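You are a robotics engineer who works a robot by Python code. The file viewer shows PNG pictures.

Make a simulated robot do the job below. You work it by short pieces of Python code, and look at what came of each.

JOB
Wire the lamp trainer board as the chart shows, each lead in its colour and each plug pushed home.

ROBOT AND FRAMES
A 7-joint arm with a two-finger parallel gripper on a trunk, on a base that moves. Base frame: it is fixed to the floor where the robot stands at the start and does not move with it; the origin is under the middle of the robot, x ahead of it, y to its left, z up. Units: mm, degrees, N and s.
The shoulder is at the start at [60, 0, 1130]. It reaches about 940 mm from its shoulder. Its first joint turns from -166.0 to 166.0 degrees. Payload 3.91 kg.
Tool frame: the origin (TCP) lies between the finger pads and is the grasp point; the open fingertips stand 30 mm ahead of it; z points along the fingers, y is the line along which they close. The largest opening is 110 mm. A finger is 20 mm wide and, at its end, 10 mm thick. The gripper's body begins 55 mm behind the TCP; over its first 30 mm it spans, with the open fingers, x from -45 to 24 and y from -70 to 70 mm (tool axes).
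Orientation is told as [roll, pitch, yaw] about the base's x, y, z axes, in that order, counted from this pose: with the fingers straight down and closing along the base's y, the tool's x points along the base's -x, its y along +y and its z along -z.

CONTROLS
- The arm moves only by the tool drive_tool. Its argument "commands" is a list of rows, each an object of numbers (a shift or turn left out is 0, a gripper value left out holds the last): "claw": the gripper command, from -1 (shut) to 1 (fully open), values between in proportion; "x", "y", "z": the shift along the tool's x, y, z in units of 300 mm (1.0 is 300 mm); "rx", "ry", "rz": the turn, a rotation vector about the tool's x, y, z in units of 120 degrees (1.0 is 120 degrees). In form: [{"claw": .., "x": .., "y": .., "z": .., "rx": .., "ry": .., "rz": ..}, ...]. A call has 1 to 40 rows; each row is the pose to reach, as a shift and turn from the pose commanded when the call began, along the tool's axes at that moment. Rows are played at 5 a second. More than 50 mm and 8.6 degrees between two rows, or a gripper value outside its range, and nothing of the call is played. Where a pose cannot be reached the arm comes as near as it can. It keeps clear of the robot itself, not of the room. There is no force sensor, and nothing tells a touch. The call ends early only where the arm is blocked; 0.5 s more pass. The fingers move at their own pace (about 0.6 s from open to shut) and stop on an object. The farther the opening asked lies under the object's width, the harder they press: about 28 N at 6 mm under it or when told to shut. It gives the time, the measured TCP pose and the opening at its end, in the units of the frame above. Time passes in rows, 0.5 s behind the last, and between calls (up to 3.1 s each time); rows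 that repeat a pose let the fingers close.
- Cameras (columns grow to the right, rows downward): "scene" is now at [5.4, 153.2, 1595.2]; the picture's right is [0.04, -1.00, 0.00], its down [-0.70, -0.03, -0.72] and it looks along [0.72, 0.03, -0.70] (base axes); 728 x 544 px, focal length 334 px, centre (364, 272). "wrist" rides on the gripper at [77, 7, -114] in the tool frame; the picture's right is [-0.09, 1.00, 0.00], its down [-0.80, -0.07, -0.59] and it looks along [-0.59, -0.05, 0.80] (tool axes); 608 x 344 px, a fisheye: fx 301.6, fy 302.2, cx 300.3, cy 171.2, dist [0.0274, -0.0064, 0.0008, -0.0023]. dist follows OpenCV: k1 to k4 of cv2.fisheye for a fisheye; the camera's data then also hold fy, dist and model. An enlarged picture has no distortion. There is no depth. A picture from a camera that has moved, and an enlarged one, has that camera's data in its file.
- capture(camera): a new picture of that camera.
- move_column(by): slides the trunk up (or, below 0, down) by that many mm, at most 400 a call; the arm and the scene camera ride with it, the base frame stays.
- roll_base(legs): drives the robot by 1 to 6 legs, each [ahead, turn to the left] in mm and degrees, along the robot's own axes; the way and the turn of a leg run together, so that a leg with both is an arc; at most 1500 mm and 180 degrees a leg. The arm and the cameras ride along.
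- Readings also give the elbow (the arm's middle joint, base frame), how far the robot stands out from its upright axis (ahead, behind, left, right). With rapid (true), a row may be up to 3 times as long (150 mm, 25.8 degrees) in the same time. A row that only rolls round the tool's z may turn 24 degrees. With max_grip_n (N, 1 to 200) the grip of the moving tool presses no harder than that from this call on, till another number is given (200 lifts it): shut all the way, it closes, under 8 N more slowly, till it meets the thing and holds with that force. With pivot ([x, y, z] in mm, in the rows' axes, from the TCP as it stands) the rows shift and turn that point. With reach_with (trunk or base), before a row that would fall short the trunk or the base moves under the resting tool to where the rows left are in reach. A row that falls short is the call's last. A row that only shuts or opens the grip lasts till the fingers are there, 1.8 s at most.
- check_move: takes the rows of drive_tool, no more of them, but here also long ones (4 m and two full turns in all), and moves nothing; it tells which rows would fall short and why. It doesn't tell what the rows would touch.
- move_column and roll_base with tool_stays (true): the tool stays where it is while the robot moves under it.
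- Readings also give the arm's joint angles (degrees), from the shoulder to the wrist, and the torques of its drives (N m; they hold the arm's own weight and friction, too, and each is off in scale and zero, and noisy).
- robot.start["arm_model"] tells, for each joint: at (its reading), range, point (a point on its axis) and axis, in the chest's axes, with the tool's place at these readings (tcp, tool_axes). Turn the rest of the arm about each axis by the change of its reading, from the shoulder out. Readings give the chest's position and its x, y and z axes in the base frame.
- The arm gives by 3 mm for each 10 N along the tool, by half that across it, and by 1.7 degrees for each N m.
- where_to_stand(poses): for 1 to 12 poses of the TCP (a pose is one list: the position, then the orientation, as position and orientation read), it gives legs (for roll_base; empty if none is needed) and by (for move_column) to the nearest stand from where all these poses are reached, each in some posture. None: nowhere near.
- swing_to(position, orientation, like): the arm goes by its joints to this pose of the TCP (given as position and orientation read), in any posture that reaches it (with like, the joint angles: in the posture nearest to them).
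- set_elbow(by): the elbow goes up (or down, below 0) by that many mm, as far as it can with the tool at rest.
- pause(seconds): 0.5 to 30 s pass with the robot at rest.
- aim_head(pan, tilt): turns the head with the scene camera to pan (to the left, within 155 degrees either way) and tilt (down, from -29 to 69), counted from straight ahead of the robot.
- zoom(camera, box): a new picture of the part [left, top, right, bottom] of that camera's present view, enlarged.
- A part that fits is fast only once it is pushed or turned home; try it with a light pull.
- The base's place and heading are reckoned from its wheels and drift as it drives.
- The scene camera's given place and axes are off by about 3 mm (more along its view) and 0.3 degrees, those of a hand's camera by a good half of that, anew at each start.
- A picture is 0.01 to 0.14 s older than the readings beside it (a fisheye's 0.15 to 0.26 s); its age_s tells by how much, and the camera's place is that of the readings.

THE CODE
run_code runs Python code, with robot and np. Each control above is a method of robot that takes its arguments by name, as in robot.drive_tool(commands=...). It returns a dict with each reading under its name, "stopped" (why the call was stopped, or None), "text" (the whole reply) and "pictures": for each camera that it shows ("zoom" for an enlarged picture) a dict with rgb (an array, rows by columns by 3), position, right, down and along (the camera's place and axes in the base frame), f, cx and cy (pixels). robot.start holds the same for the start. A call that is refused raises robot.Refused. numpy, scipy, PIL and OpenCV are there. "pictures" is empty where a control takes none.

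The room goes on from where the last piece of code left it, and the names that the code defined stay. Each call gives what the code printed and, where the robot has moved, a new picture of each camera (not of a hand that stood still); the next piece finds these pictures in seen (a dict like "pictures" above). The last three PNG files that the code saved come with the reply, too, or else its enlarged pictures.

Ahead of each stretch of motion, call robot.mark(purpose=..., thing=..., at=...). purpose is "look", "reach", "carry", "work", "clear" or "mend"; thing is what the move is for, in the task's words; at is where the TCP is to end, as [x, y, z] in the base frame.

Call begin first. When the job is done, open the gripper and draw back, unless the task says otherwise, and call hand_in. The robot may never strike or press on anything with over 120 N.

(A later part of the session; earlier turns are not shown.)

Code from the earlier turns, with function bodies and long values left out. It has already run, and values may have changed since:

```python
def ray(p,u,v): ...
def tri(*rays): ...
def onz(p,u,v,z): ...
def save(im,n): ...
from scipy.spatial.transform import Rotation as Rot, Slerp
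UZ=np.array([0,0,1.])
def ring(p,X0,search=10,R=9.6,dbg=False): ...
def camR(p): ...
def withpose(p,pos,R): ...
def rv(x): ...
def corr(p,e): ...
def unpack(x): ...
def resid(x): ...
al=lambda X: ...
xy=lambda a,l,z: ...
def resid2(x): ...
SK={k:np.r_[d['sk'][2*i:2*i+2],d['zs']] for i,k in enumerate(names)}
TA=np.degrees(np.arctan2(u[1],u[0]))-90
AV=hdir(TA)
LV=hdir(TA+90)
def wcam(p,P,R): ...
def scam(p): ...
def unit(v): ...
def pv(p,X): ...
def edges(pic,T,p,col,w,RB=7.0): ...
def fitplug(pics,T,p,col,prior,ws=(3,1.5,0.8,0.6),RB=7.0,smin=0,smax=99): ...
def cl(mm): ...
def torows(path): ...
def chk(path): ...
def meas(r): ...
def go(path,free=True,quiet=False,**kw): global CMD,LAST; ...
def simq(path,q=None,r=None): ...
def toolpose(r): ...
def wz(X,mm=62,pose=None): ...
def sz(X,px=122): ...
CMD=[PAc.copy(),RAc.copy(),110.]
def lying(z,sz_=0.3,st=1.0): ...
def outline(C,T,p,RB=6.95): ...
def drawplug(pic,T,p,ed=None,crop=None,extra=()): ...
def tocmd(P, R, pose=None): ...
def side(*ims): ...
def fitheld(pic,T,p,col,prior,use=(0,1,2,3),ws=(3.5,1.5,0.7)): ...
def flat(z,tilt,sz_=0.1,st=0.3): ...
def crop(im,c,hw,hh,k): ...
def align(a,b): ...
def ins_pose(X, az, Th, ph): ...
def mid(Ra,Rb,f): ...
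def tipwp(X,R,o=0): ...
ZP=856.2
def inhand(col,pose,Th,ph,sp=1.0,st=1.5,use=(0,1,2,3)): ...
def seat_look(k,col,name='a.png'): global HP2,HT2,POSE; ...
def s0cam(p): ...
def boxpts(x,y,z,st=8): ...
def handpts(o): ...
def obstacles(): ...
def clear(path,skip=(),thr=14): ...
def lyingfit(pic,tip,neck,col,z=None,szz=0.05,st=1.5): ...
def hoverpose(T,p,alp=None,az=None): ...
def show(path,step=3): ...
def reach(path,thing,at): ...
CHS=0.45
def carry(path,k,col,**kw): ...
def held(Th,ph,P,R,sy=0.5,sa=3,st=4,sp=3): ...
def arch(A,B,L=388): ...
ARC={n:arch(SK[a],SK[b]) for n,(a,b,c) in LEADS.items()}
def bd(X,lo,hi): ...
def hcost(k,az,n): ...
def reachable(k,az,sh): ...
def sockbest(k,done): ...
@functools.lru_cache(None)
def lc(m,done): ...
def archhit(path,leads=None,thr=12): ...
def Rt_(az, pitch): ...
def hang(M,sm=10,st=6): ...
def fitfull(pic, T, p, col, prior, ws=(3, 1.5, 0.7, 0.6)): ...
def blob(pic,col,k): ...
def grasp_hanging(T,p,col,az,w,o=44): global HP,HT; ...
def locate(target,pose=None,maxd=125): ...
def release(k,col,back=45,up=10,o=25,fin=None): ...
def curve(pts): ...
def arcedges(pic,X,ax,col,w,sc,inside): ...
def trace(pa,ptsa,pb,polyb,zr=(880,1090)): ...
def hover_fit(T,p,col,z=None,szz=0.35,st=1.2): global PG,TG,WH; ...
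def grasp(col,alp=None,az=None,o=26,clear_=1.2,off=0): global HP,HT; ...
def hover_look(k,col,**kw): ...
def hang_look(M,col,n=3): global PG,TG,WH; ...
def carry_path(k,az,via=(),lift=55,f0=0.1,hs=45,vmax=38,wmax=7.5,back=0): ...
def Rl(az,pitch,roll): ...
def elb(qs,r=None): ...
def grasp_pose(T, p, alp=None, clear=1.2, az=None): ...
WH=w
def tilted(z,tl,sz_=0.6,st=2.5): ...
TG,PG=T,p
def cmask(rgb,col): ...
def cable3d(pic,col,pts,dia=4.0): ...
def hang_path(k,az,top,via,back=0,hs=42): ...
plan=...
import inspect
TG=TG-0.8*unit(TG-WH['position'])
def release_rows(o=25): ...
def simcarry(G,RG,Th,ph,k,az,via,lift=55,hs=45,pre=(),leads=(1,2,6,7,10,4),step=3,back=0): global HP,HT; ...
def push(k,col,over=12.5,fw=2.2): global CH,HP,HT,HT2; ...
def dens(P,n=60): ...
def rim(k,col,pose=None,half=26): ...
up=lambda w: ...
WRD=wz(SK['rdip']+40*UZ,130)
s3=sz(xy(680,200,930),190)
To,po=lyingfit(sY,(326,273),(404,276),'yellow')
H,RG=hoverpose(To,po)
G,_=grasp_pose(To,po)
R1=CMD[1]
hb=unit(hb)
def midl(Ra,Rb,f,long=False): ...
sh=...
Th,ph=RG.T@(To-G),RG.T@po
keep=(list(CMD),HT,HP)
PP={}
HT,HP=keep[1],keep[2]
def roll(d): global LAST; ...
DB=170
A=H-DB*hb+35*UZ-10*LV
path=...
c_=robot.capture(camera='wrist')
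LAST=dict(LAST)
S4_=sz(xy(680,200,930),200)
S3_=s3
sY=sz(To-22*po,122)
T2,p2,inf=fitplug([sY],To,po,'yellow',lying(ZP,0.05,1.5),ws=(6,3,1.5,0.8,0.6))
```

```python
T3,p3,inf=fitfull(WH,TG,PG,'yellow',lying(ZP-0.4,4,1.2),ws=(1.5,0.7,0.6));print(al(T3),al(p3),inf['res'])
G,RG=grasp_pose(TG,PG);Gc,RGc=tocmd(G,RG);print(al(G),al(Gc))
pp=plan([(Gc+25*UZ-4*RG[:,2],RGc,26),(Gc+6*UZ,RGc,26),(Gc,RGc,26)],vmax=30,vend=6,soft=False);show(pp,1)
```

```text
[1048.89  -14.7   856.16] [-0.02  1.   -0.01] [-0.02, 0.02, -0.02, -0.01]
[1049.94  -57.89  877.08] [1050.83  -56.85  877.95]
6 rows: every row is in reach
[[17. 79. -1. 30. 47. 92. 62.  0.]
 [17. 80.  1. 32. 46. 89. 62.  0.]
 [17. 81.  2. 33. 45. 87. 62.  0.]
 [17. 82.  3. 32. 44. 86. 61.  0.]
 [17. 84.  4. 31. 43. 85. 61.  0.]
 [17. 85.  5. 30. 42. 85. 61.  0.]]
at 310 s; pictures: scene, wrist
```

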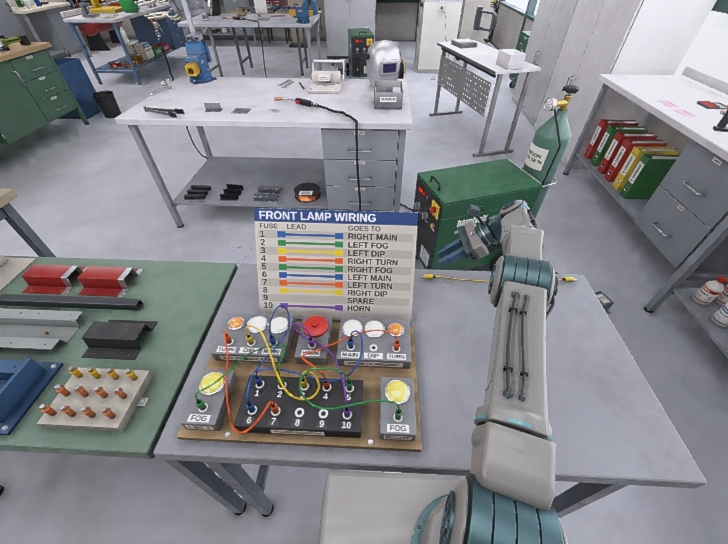

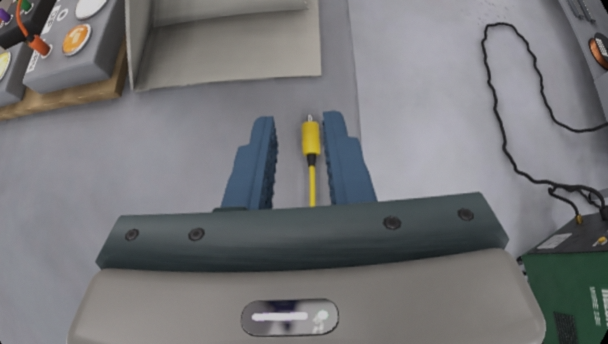

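```python
robot.mark(purpose='reach',thing='second yellow lead, first plug',at=G.round().tolist())
r=go(pp+[(Gc,RGc,0)])
Th,ph=RG.T@(TG-G),RG.T@PG;Th[1]=-0.1
HT,HP,w,inf=inhand('yellow',toolpose(r),Th,ph,sp=1.0,st=1.5)
P,R=toolpose(r);save(drawplug(w,P+R@HT,R@HP,inf['ed'][0]),'a.png')
```

```text
t 312.5 at [1050.21  -58.01  877.1 ] err [-0.62 -1.15 -0.85] rot [ 0.19 -0.12 -0.31] open 12.7 q [15.6, 84.3, -2.6, 31.2, 50.0, 86.2, 59.6] chest z 1123.6
in hand [11.15 -0.15 46.12] [0.65 0.   0.76] moved [-0.51 -0.05 -0.68] [0.04, 0.02, -0.03, 0.13] [11, 11, 11, 29]
at 313 s; pictures: scene, wrist, a.png
```

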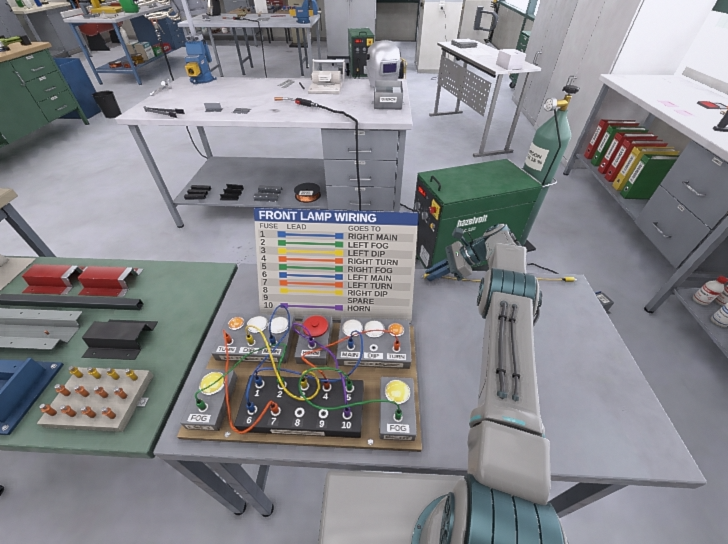

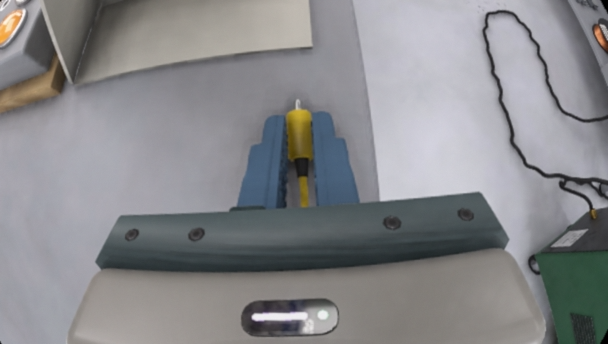

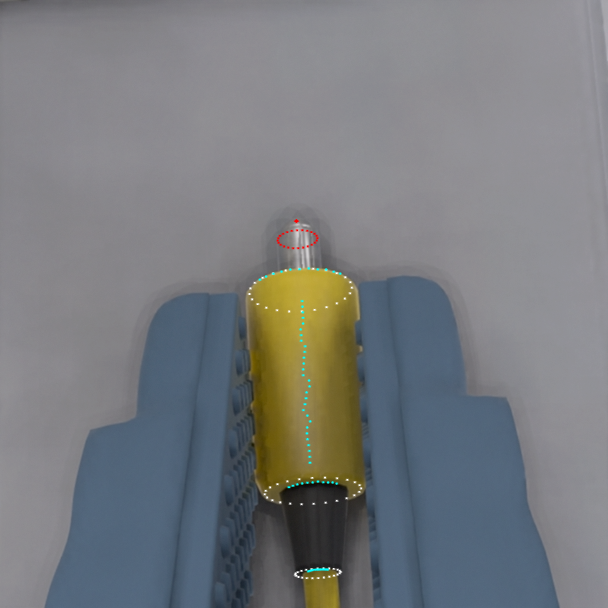

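```python
dS=1.66*AV+0.2*LV
SK0={k:v.copy() for k,v in SK.items()}
for k in SK:SK[k]=SK[k]+dS
oa=[(203,225),(205,280),(215,330),(250,375),(300,408),(350,427),(400,430),(450,425),(500,415),(550,400),(590,392)]
ob=[(573,165),(568,148),(550,137),(520,132),(490,132),(460,137),(420,148),(380,163),(340,182),(300,198),(260,215),(232,226)]
OR=trace(WRD,oa,S4_,ob)
ARC[4]=dens(list(OR))
for az in (50,58,66):
    p_=carry_path('rdip',az,via=[(xy(920,-70,975),0.4),(xy(800,-10,1000),0.85),(xy(735,85,985),1.0)],lift=45,hs=35,back=14);Pe,Re=ins_pose(SK['rdip']-9.5*UZ,az,HT,HP)
    print(az);clear(p_+[(Pe,Re,0)],skip=('table','lamps'));archhit(p_+[(Pe,Re,0)],[1,4,10],thr=4);show(p_+[(Pe,Re,0)],4)
```

```text
(203, 225) [812. 104. 896.] 0.6
(205, 280) [787.  93. 928.] 0.6
(215, 330) [772.  88. 948.] 0.3
(250, 375) [740.  76. 970.] 0.7
(300, 408) [762. 104. 964.] 0.4
(350, 427) [763. 119. 964.] 1.2
(400, 430) [762. 135. 960.] 1.5
(450, 425) [764. 158. 950.] 2.1
(500, 415) [761. 181. 938.] 1.2
(550, 400) [758. 211. 920.] 1.8
(590, 392) [752. 237. 906.] 0.9
50
close: {('fing', 'plug rturn'): (4.1, 27), ('fing', 'domes'): (9.9, 27)}
arches: {(4, 'fing'): (22, 27)} of 28
28 rows: would fall short: row 22, 23 (row 22: joint 4 at its end (1 is at the shoulder); short by 10.0 mm and 2.0 degrees; another posture of the arm reaches the last pose; with reach_with the robot looks for a place from which the rows are in reach)
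[[  16.   73.    2.   40.   40.   84.   42.    0.]
 [  23.   49.    6.   77.   33.   68.    5.    0.]
 [  28.   35.   10.   99.   32.   54.  -27.    0.]
 [  31.   24.   16.  117.   41.   41.  -62.    0.]
 [  35.   12.   25.  139.   70.   29. -112.    0.]
 [  -0.   21.    3.  147.  122.   32. -165.    0.]
 [ -33.   34.  -30.  144.  124.   49. -159.    0.]]
58
close: {('fing', 'plug rturn'): (3.0, 28), ('fing', 'domes'): (9.2, 28)}
arches: {(4, 'fing'): (23, 28)} of 29
29 rows: every row is in reach
[[  16.   84.   -1.   30.   48.   87.   59.    0.]
 [  17.   69.    4.   47.   38.   82.   33.    0.]
 [  25.   48.    8.   80.   32.   68.   -3.    0.]
 [  29.   36.   12.   99.   32.   56.  -34.    0.]
 [  33.   25.   16.  116.   40.   45.  -68.    0.]
 [  35.   14.   24.  136.   63.   34. -113.    0.]
 [  13.   23.   15.  143.  108.   29. -162.    0.]
 [ -17.   32.  -16.  141.  115.   43. -164.    0.]]
66
close: {('fing', 'plug rturn'): (3.0, 28), ('fing', 'domes'): (8.9, 28)}
arches: {(4, 'fing'): (23, 28)} of 29
29 rows: every row is in reach
[[  16.   84.   -1.   30.   48.   87.   58.    0.]
 [  18.   70.    4.   45.   38.   83.   32.    0.]
 [  26.   50.    9.   78.   32.   71.   -5.    0.]
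 [  30.   38.   13.   96.   32.   60.  -37.    0.]
 [  33.   28.   17.  112.   38.   50.  -71.    0.]
 [  36.   17.   24.  132.   55.   39. -112.    0.]
 [  28.   27.   29.  140.   90.   24. -155.    0.]
 [   4.   32.    6.  138.  104.   34. -166.    0.]]
at 313 s; pictures: scene, wrist
```

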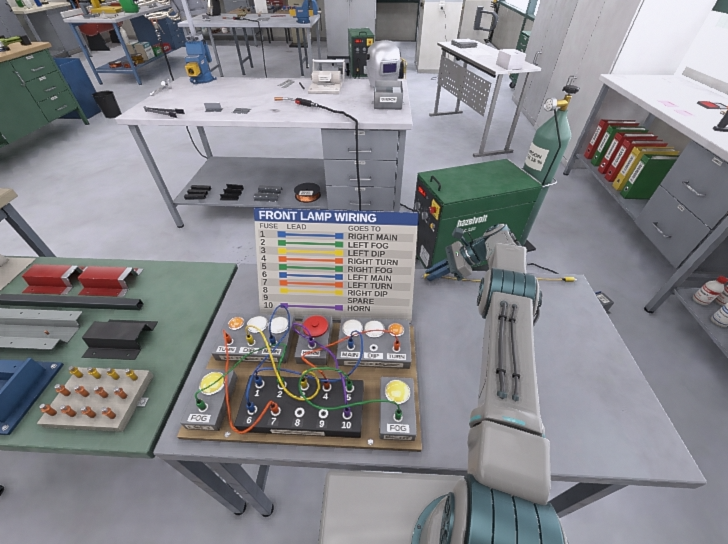

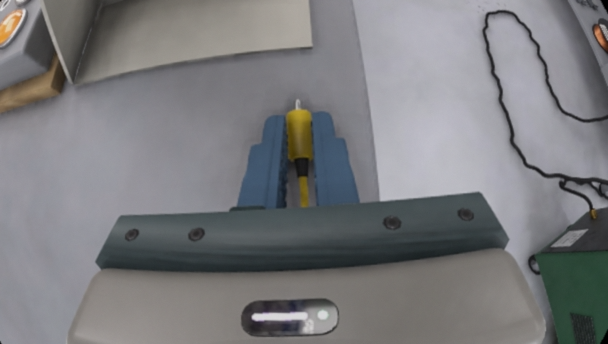

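```python
az=30
Ph,Rh=ins_pose(SK['rdip']+8*UZ,az,HT,HP);tip0=CMD[0]+CMD[1]@HT
path=plan([tipwp(tip0+40*UZ-5*AV,mid(CMD[1],Rh,0.08)),tipwp(xy(1000,-45,950),mid(CMD[1],Rh,0.3))],vmax=38,wmax=7.5)
clear(path);print(chk(path))
robot.mark(purpose='carry',thing='yellow lead to RIGHT DIP',at=Ph.round().tolist())
r=go(path);r=roll(-135)
c_=robot.capture(camera='wrist');LAST=dict(LAST);LAST['pictures']=c_['pictures']
ds=[]
for k in ('f8','f9','rdip'):
    s2=sz(SK[k],50);o=ring(s2,SK[k],10)
    if o:print(k,al(onz(s2,*o['uv'],SK[k][2])-SK[k]),round(o['r'],2),o['n']);ds.append(onz(s2,*o['uv'],SK[k][2])-SK[k])
```

```text
close: {('fing', 'table'): (11.1, 0)}
9 rows: every row is in reach
every row is in reach
t 314.8 at [1006.52  -77.68  982.  ] err [ 0.38  0.27 -1.58] rot [0.12 0.04 0.21] open 12.7 q [13.5, 56.9, -4.0, 64.4, 38.6, 72.3, 19.3] chest z 1123.5
stopped None base [169.8  -25.47   0.  ] 24.2 tcp [871.66 -78.84 982.6 ] cmd [871.39 -79.03 983.7 ] []
f8 [-2.   -0.37  0.  ] 9.49 60
f9 [-2.03 -0.35  0.  ] 9.49 60
rdip [-1.99 -0.35  0.  ] 9.46 60
at 316 s; pictures: scene, wrist, 873_zoom.png, 875_zoom.png, 877_zoom.png
```

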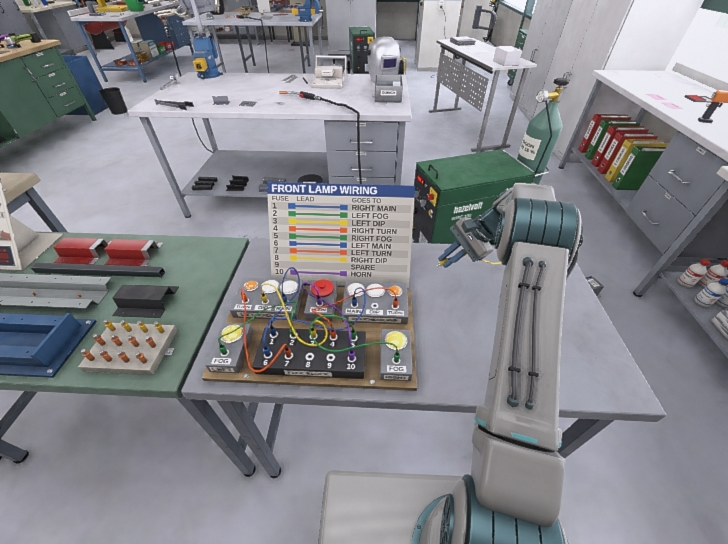

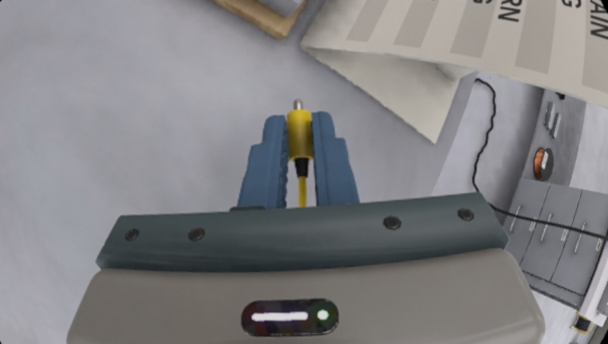

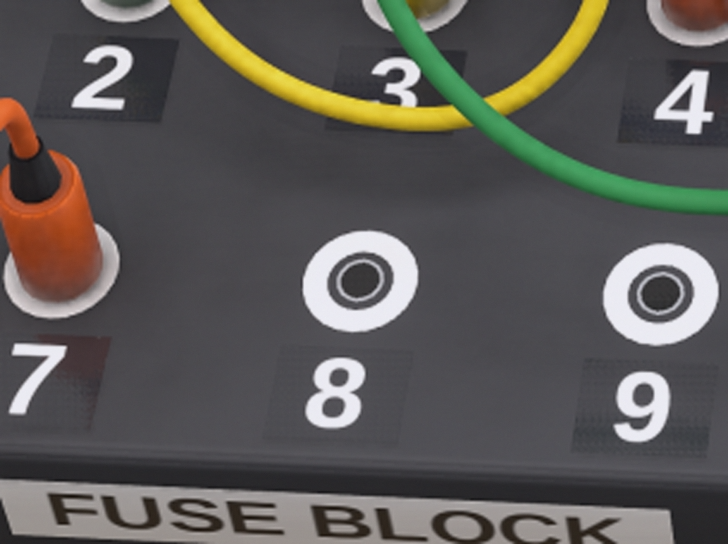

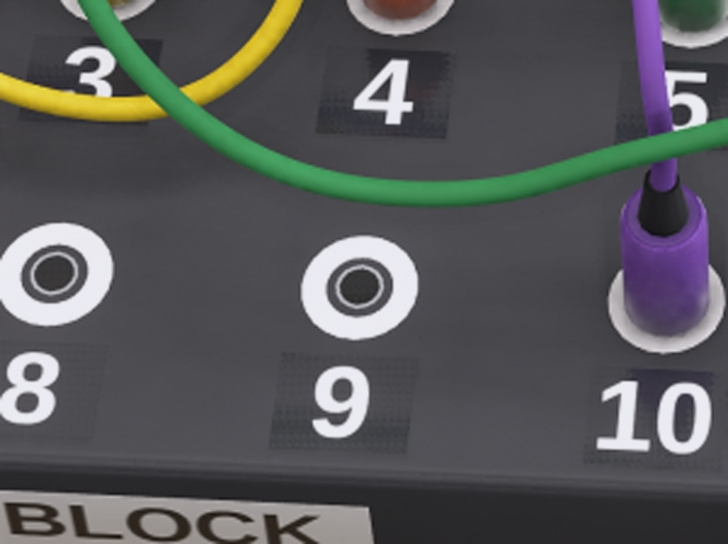

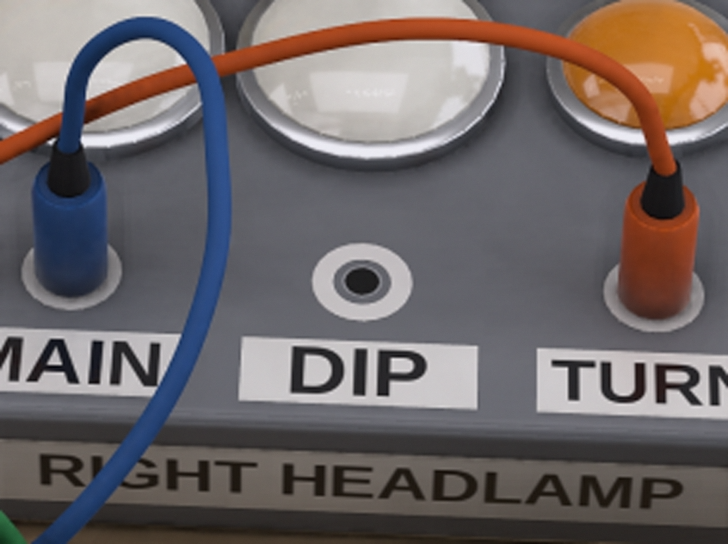

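```python
dS=np.mean(ds,0)
for k in SK:SK[k]=SK[k]+dS
ARC[4]=dens([(756,70,935),(757,78,955),(762,104,964),(763,119,964),(762,135,960),(764,158,950),(761,181,938),(758,211,920),(752,237,906)])
path=carry_path('rdip',az,via=[(xy(775,-15,985),0.5),(xy(712,70,975),0.95)],lift=0,hs=30,back=18);Pe,Re=ins_pose(SK['rdip']-9.5*UZ,az,HT,HP)
clear(path+[(Pe,Re,0)],skip=('table','lamps'));archhit(path+[(Pe,Re,0)],[1,4,10],thr=4);show(path+[(Pe,Re,0)],2)
```

```text
close: {('fing', 'domes'): (12.9, 19)}
arches: {(1, 'body'): (19, 19)} of 20
20 rows: every row is in reach
[[ 14.  51.  -2.  72.  36.  67.  13.   0.]
 [ 14.  43.   1.  85.  33.  57.  -0.   0.]
 [ 14.  35.   3.  97.  33.  46. -13.   0.]
 [ 16.  29.   7. 108.  35.  35. -28.   0.]
 [ 19.  24.  15. 119.  43.  22. -48.   0.]
 [ 33.  23.  35. 129.  61.   7. -77.   0.]
 [ 47.  36.  61. 133.  53. -15. -83.   0.]
 [ 37.  44.  55. 130.  42. -23. -76.   0.]
 [ 32.  46.  50. 127.  36. -22. -70.   0.]
 [ 29.  47.  46. 126.  30. -23. -65.   0.]]
at 316 s; pictures: scene, wrist
```

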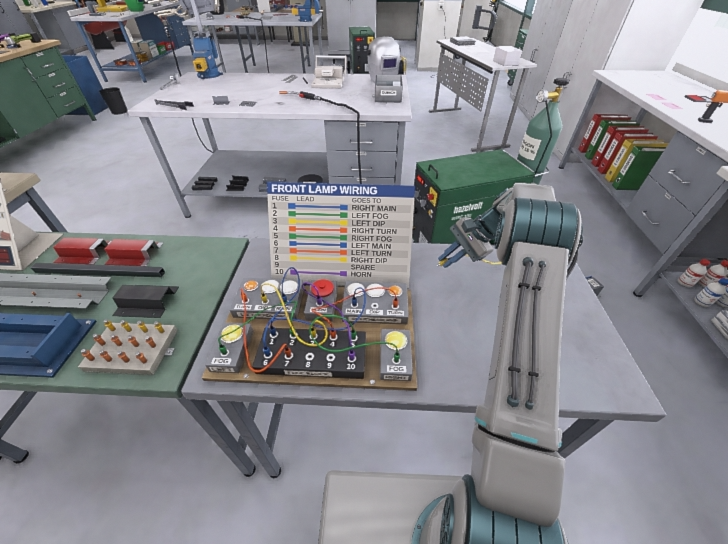

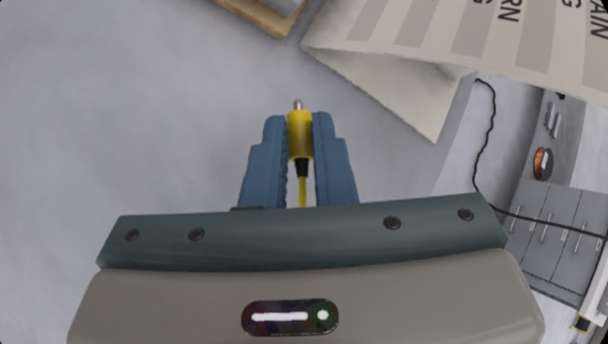

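```python
carry(path,'rdip','yellow')
```

```text
t 320.5 at [736.3  113.02 948.7 ] err [ 1.17 -0.28 -0.81] rot [ 0.16  0.08 -0.38] open 12.7 q [34.9, 49.9, 54.8, 126.5, 42.2, -25.9, -79.5] chest z 1123.6
rings [('rdip', 9.55, 60)] fix [ 0.72  0.32 -1.14] [ 0.02 -0.04 -0.  ] rms 0.21
in hand [11.36 -0.14 45.67] [ 0.65 -0.    0.76] moved [ 0.21  0.01 -0.45] [-0.01, -0.04, 0.03, 0.17] [11, 11, 11, 13]
tip - socket [-0.77 -0.96  6.58] tilt [0.01 0.13]
at 321 s; pictures: scene, wrist, a.png
```

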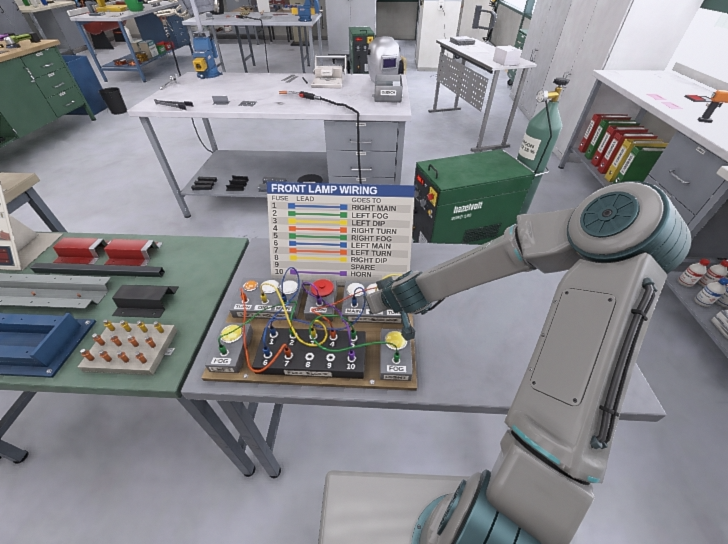

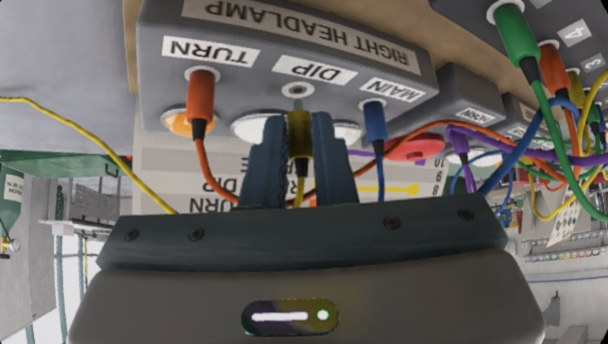

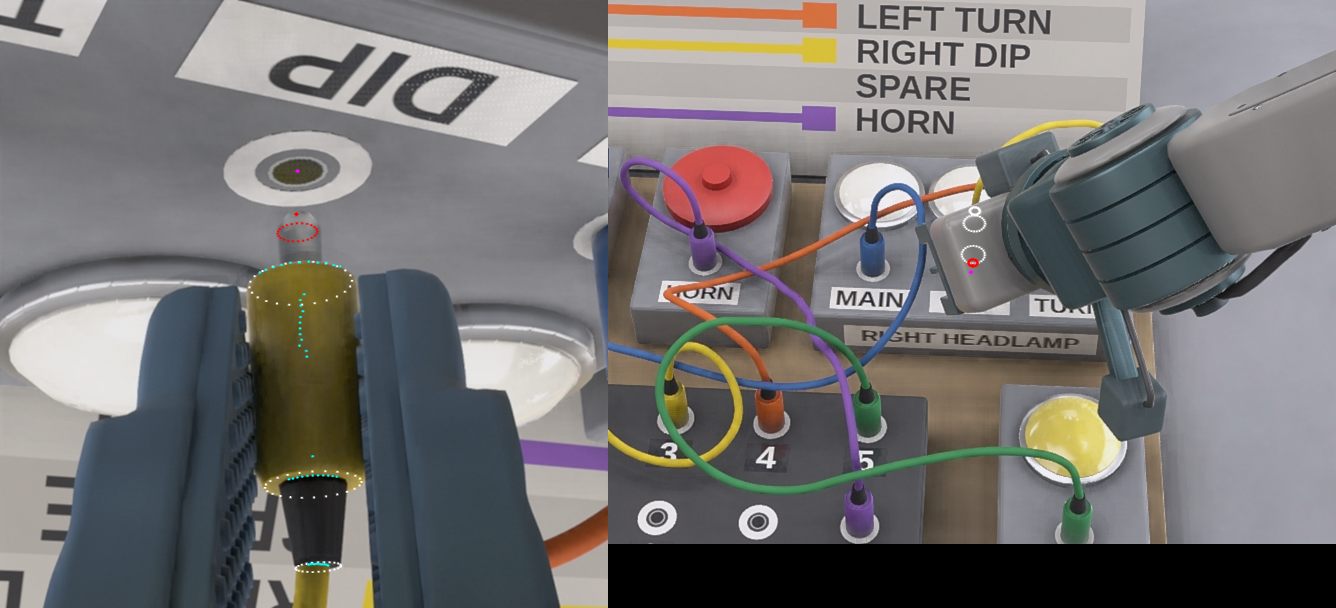

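```python
push('rdip','yellow')
w3=rim('rdip','yellow');w4=rim('rturn','orange')
for w_,k in((w3,'rdip'),(w4,'rturn')):print(k,w_['f']/((SK[k]-w_['position'])@w_['along']),np.degrees(np.arcsin(unit(w_['position']-SK[k])[2])))
save(side(up(w3),up(w4)),'b.png')
```

```text
t 322.1 at [736.51 114.78 932.1 ] err [-2.13 -0.73 11.68] rot [ 0.31 -1.21 -0.45] open 12.8 q [35.1, 54.6, 55.3, 126.4, 38.1, -30.1, -78.9] chest z 1126.4
rings [] fix [0. 0. 0.] [0. 0. 0.] rms 0.0
in hand [11.45 -0.18 45.48] [0.65 0.   0.76] moved [-0.14 -0.07  0.37] [0.02, 0.07, -0.07, 0.15] [11, 11, 11, 29]
front face - socket [-0.59  0.41  1.13] tilt [0.65 0.03] torques [-4.21, -4.28, -0.79, -0.31, 0.72, 1.77, -0.05]
rdip 13.583944485767923 23.114156172203078
rturn 15.845477367097228 25.35422437734851
at 322 s; pictures: scene, wrist, a.png, b.png
```

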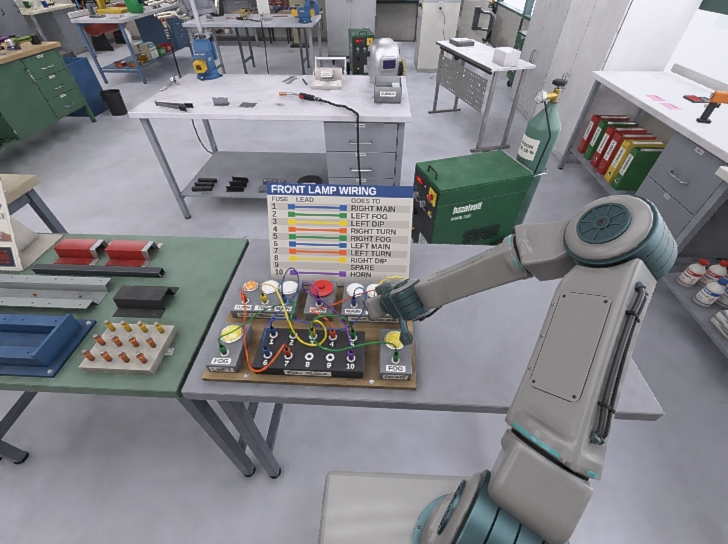

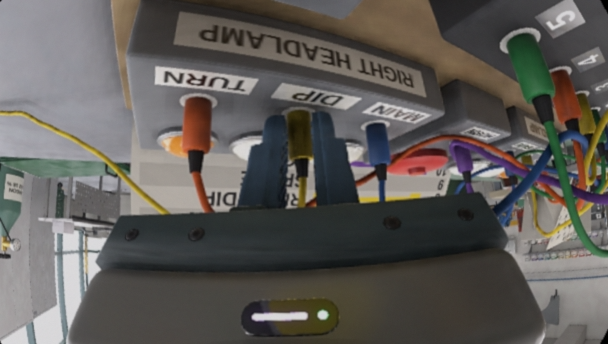

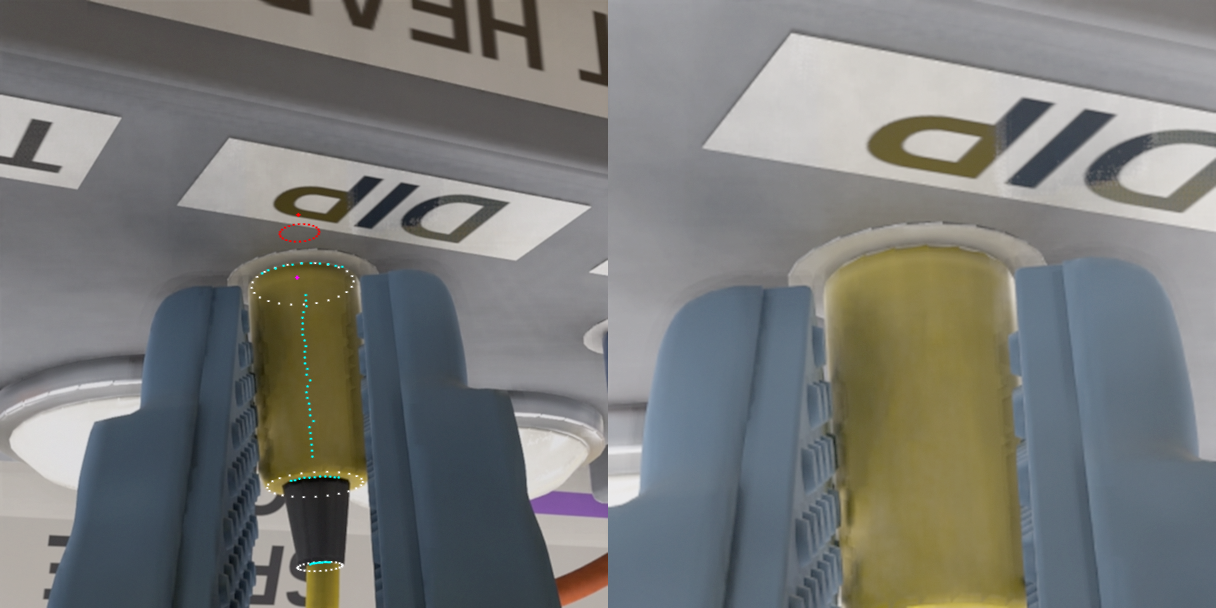

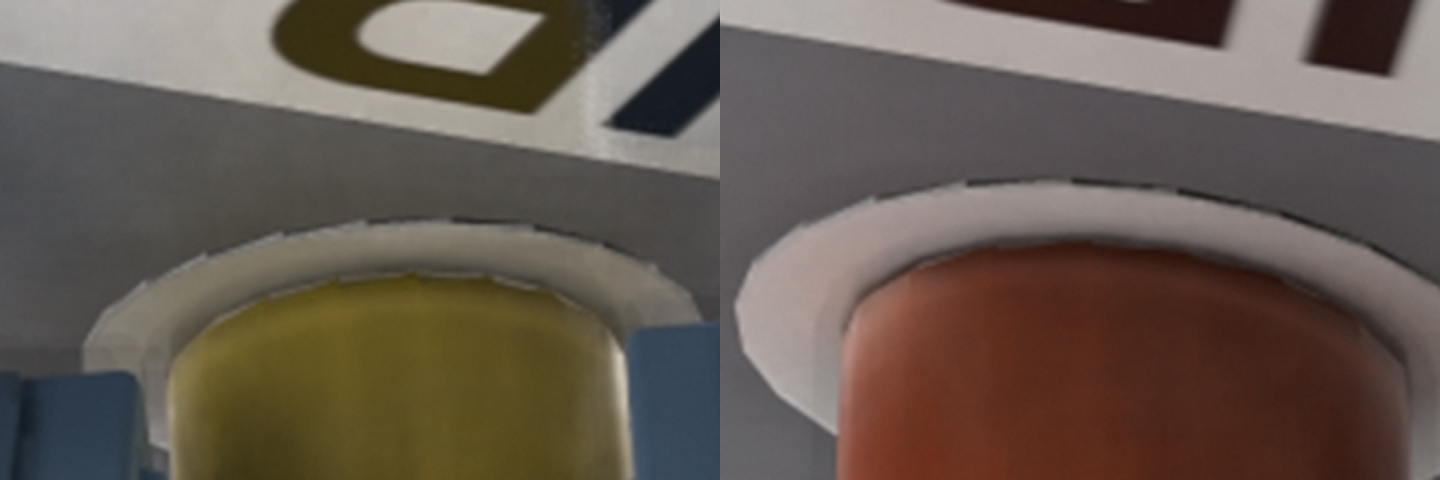

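```python
release('rdip','yellow',back=50,up=20)
s=sz(xy(880,-180,ZP),230);save(s['rgb'],'b.png')
```

```text
t 324.0 at [709.34 102.16 989.7 ] err [-0.15  3.15 -1.09] rot [-0.14  0.03 -0.36] open 24.6 q [39.9, 41.4, 58.8, 131.7, 46.0, -22.4, -79.0] chest z 1125.7
rings [] fix [0. 0. 0.] [0. 0. 0.] rms 0.0
seated: face - socket [-0.53  1.13  0.64] tilt [-0.66 -1.46] [-0.05, -0.01, 0.08, -0.04]
at 325 s; pictures: scene, wrist, a.png, b.png
```

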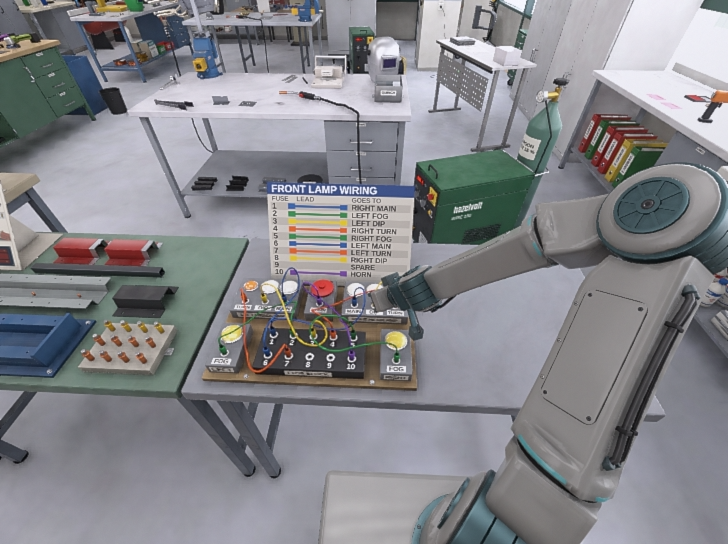

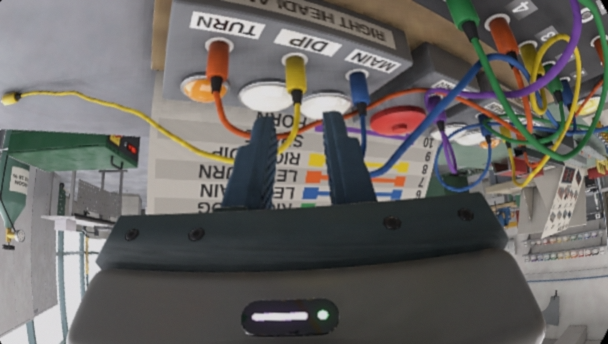

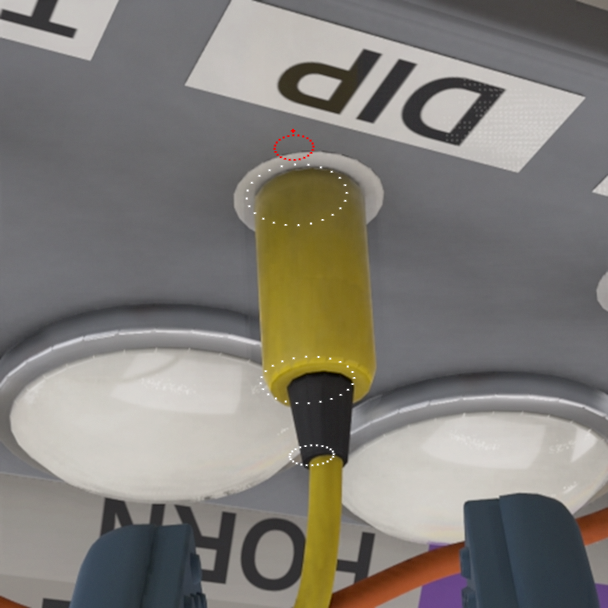

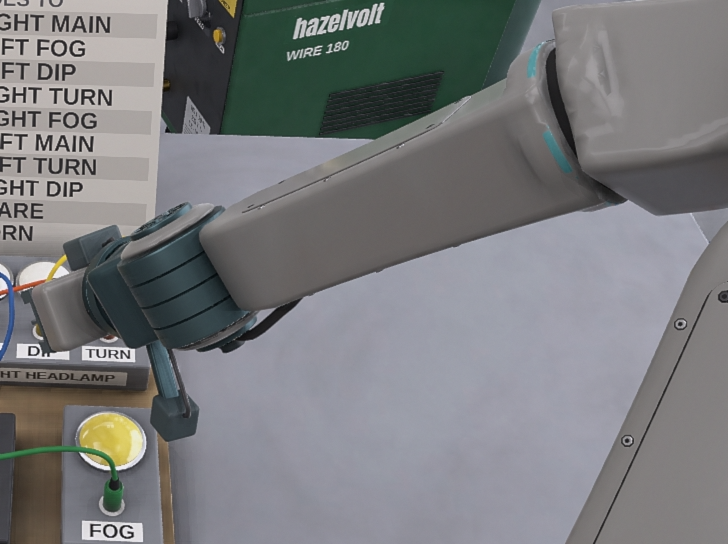

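```python
P,R=toolpose(LAST)
zz=robot.zoom(camera='wrist',box=[0,70,60,130])['pictures']['zoom'];zz=wcam(zz,P,R);save(zz['rgb'],'a.png')
c=blob(zz,'yellow',25);print(c,al(onz(zz,*c,ZP)))
```

```text
[148.71 296.1 ] [ 951.22 -183.41  856.2 ]
at 325 s; pictures: a.png
```

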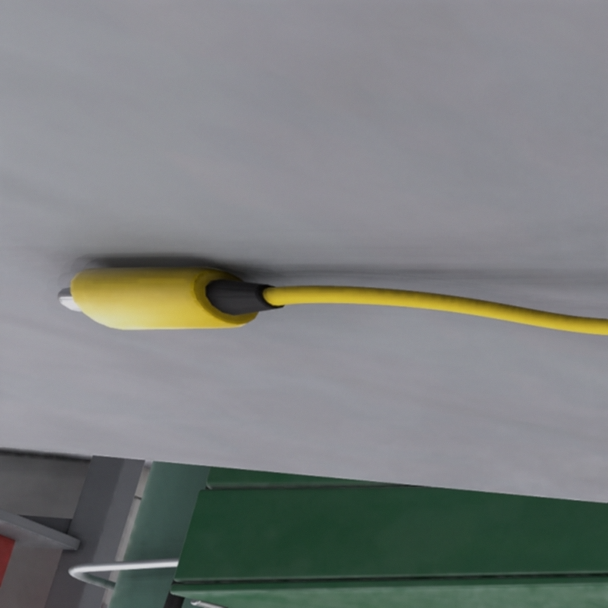

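```python
To,po=lyingfit(zz,(57,299),(271,297),'yellow');save(drawplug(zz,To,po),'a.png');print(np.degrees(np.arctan2(al(po)[1],al(po)[0])))
H,RG=hoverpose(To,po);G,_=grasp_pose(To,po);R1=CMD[1];print(al(H),al(G))
print(np.degrees(Rot.from_matrix(RG@R1.T).magnitude()), Rot.from_matrix(R1.T@RG).as_rotvec(degrees=True),LAST["joints allow a turn about the tool's z of"])
for lg in (False,True):
    path=plan([(xy(700,75,1055),midl(R1,RG,0.1,lg),26),(xy(780,-30,1065),midl(R1,RG,0.5,lg),26),(xy(890,-120,1000),midl(R1,RG,0.9,lg),26),(H+25*UZ,RG,26),(H,RG,26)])
    print(lg);clear(path);show(path)
# green loop and yellow loop by the two head pictures
ga=[(560,385),(545,358),(500,351),(450,357),(400,368),(360,379),(320,382),(285,373),(255,350),(240,320),(243,290),(265,263),(300,252),(340,254),(375,268),(395,295)]
gb=[(582,415),(572,395),(540,387),(490,388),(440,396),(390,407),(340,415),(300,413),(265,400),(235,372),(221,335),(226,300),(250,278),(290,270),(340,271),(375,282),(398,305)]
GR=trace(S3_,ga,S4_,gb)
```

```text
plug [ 959.68 -201.05  856.21] [ 0.38 -0.92  0.  ] 75 57 0.034
-67.55624030970088
[ 939.03 -151.07  918.34] [ 943.13 -160.98  877.34]
115.9601924603028 [  7.74  72.72 -89.99] [310.0, -280.0]
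False
close: {('wrist', 'chart4'): (5.0, 17), ('wrist', 'chart3'): (8.0, 19)}
20 rows: every row is in reach
[[ 32.  25.  46. 131.  52.  -5. -81.   0.]
 [-12.  16.  -8. 121.  19.  21. -62.   0.]
 [-14.  24. -14. 107.  -3.  34. -61.   0.]
 [-14.  34. -15.  95. -21.  41. -65.   0.]
 [-13.  47. -16.  83. -38.  44. -69.   0.]
 [ -9.  63. -16.  68. -50.  45. -72.   0.]
 [ -8.  65. -13.  67. -54.  45. -69.   0.]]
True
close: {('wrist', 'chart4'): (5.0, 32), ('wrist', 'chart3'): (8.0, 34)}
35 rows: every row is in reach
[[  48.   40.   65.  135.   36.  -22.  -65.    0.]
 [  62.   49.   76.  142.   19.  -35.  -41.    0.]
 [  63.   59.   73.  144.    2.  -52.  -20.    0.]
 [  58.   64.   67.  143.   -8.  -71.    1.    0.]
 [  51.   66.   62.  138.   -8.  -88.   20.    0.]
 [  45.   68.   61.  131.   -0. -101.   39.    0.]
 [  35.   64.   56.  123.   17. -107.   66.    0.]
 [  21.   55.   41.  112.   44.  -97.   96.    0.]
 [  11.   52.   28.  100.   65.  -82.  112.    0.]
 [   9.   55.   22.   86.   82.  -70.  117.    0.]
 [  10.   64.   20.   68.   97.  -62.  117.    0.]
 [   8.   66.   17.   67.   99.  -59.  119.    0.]]
(560, 385) [609.  69. 910.] 0.2
(545, 358) [602.  81. 948.] 0.5
(500, 351) [600. 108. 956.] 0.1
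(450, 357) [599. 139. 950.] 0.7
(400, 368) [595. 169. 942.] 1.3
(360, 379) [595. 194. 928.] 0.8
(320, 382) [595. 219. 924.] 0.7
(285, 373) [599. 242. 926.] 0.4
(255, 350) [608. 261. 936.] 0.6
(240, 320) [620. 271. 950.] 0.6
(243, 290) [ 589.  257. 1020.] 0.3
(265, 263) [652. 258. 968.] 0.5
(300, 252) [649. 234. 984.] 0.8
(340, 254) [652. 210. 980.] 0.8
(375, 268) [655. 189. 964.] 0.4
(395, 295) [657. 177. 934.] 0.4
at 325 s; pictures: scene, wrist, a.png
```

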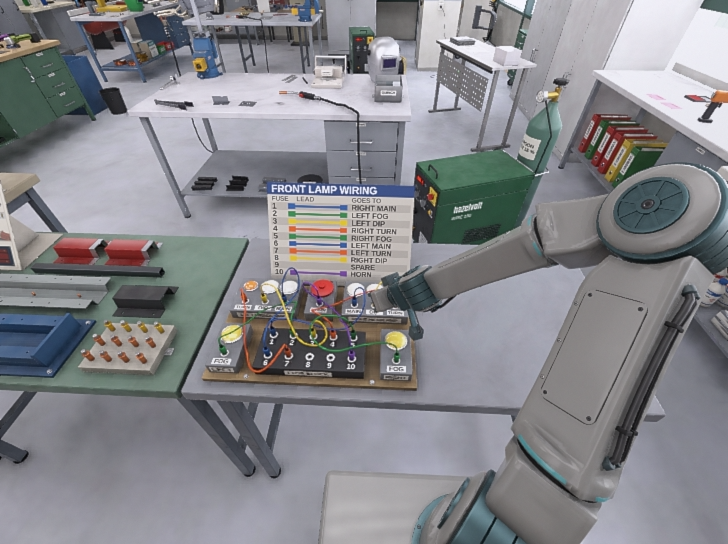

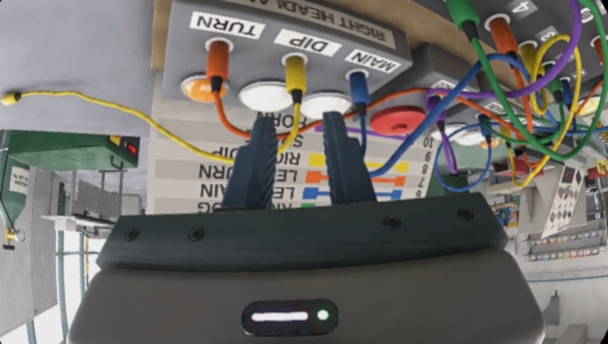

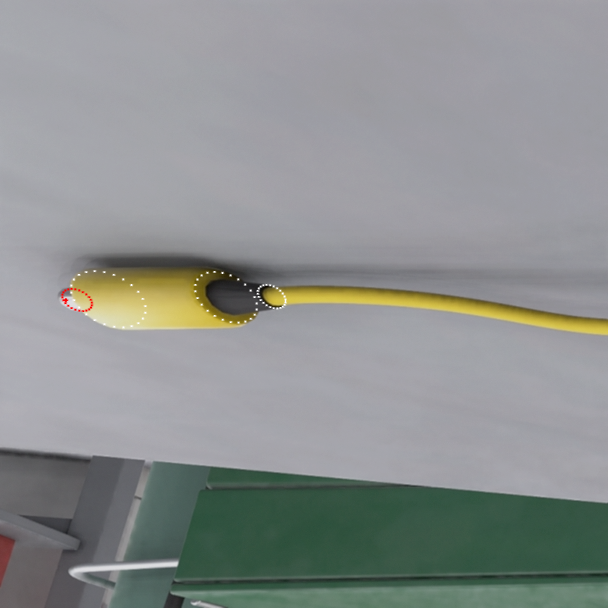

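```python
print(CHS)
sc=sz(xy(900,27,980),170);save(side(S4_['rgb'],sc['rgb']),'a.png')
wc=robot.zoom(camera='wrist',box=[90,90,250,250])['pictures']['zoom'];wc=wcam(wc,*toolpose(LAST));save(wc['rgb'],'b.png')
```

```text
0.45
at 325 s; pictures: a.png, b.png
```

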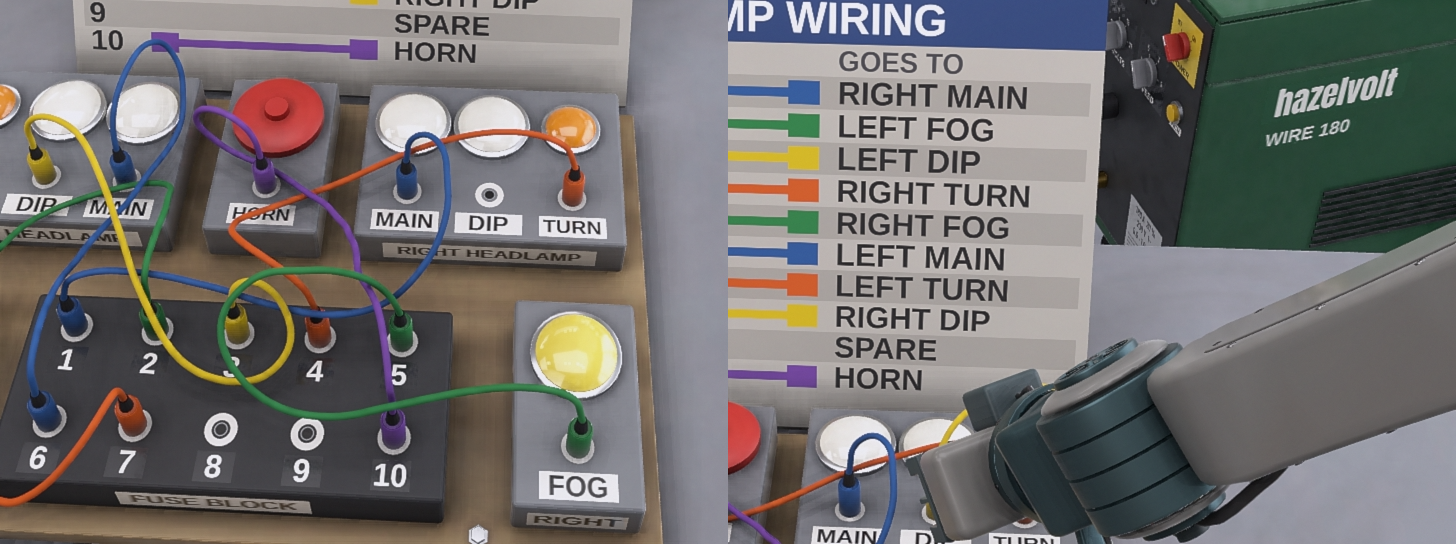

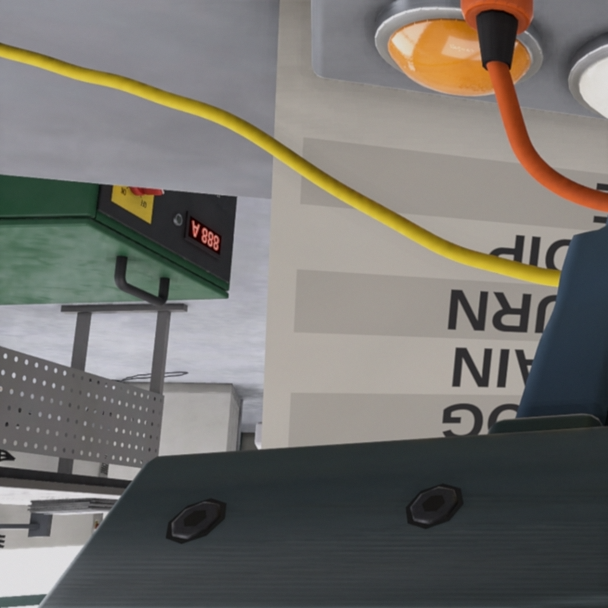

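```python
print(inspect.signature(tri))
def tri2(pa,ua,pb,ub):
    o1,d1=ray(pa,*ua);o2,d2=ray(pb,*ub);t=np.linalg.lstsq(np.c_[d1,-d2],o2-o1,rcond=None)[0];return (o1+t[0]*d1+o2+t[1]*d2)/2,np.linalg.norm(o1+t[0]*d1-o2-t[1]*d2)
E=[]
for ua,ub in (((302,138),(347,372)),((296,270),(353,308)),((294,332),(354,279)),((291,393),(356,246))):
    X,e=tri2(wc,ua,sc,ub);print(al(X),round(e,1));E.append(al(X))
E=np.array(E);k_=np.polyfit(E[:,2],E[:,0],1);print(k_)
n_=unit(AV-k_[0]*UZ);X0=xy(*E[1])
for u in ((377,50),(371,150),(362,330)):
    o_,d_=ray(sc,*u);print(al(o_+d_*((X0-o_)@n_)/(d_@n_)))
for azg in (-67,-60,-55):
    G,RG=grasp_pose(To,po,az=TA+azg);print(azg,'wrist',al(G-205*RG[:,2]),'at hover',al(G+32*UZ-205*RG[:,2]))
```

```text
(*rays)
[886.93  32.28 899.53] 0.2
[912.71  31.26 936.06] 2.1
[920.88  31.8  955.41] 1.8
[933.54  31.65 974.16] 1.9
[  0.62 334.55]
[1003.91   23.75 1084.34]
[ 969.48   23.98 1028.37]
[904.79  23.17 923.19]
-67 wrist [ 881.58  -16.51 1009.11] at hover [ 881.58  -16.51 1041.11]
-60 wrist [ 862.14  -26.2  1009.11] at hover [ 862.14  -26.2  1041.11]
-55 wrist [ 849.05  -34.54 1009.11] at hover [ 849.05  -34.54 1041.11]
at 325 s; pictures: none, as the robot has not moved
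```

```python
azg=TA-59
H,RG=hoverpose(To,po,az=azg);G,_=grasp_pose(To,po,az=azg)
path=plan([(xy(700,75,1055),mid(R1,RG,0.1),26),(xy(775,-35,1065),mid(R1,RG,0.5),26),(xy(880,-130,1000),mid(R1,RG,0.9),26),(H+25*UZ,RG,26),(H,RG,26)])
clear(path+[(G,RG,26)],skip=('table',),thr=30);print(chk(path))
r=reach(path,'second yellow lead, second plug',G)
robot.capture(camera='wrist');hover_fit(To,po,'yellow')
s=sz(xy(800,50,930),260);save(s['rgb'],'b.png')
```

```text
close: {('wrist', 'chart3'): (19.8, 21), ('wrist', 'chart2'): (15.3, 21)}
21 rows: every row is in reach
every row is in reach
t 329.9 at [ 935.32 -155.96  917.3 ] err [ 0.49 -2.77 -1.04] rot [-0.2  -0.05 -0.38] open 24.6 q [-19.5, 67.2, -35.2, 74.2, -33.2, 26.9, -82.1] chest z 1125.6
hover fit [ 958.54 -202.56  855.27] [ 0.38 -0.92 -0.01] [0.03, -0.04, 0.03, 0.03] [11, 11, 11, 58]
at 330 s; pictures: scene, wrist, a.png, b.png
```

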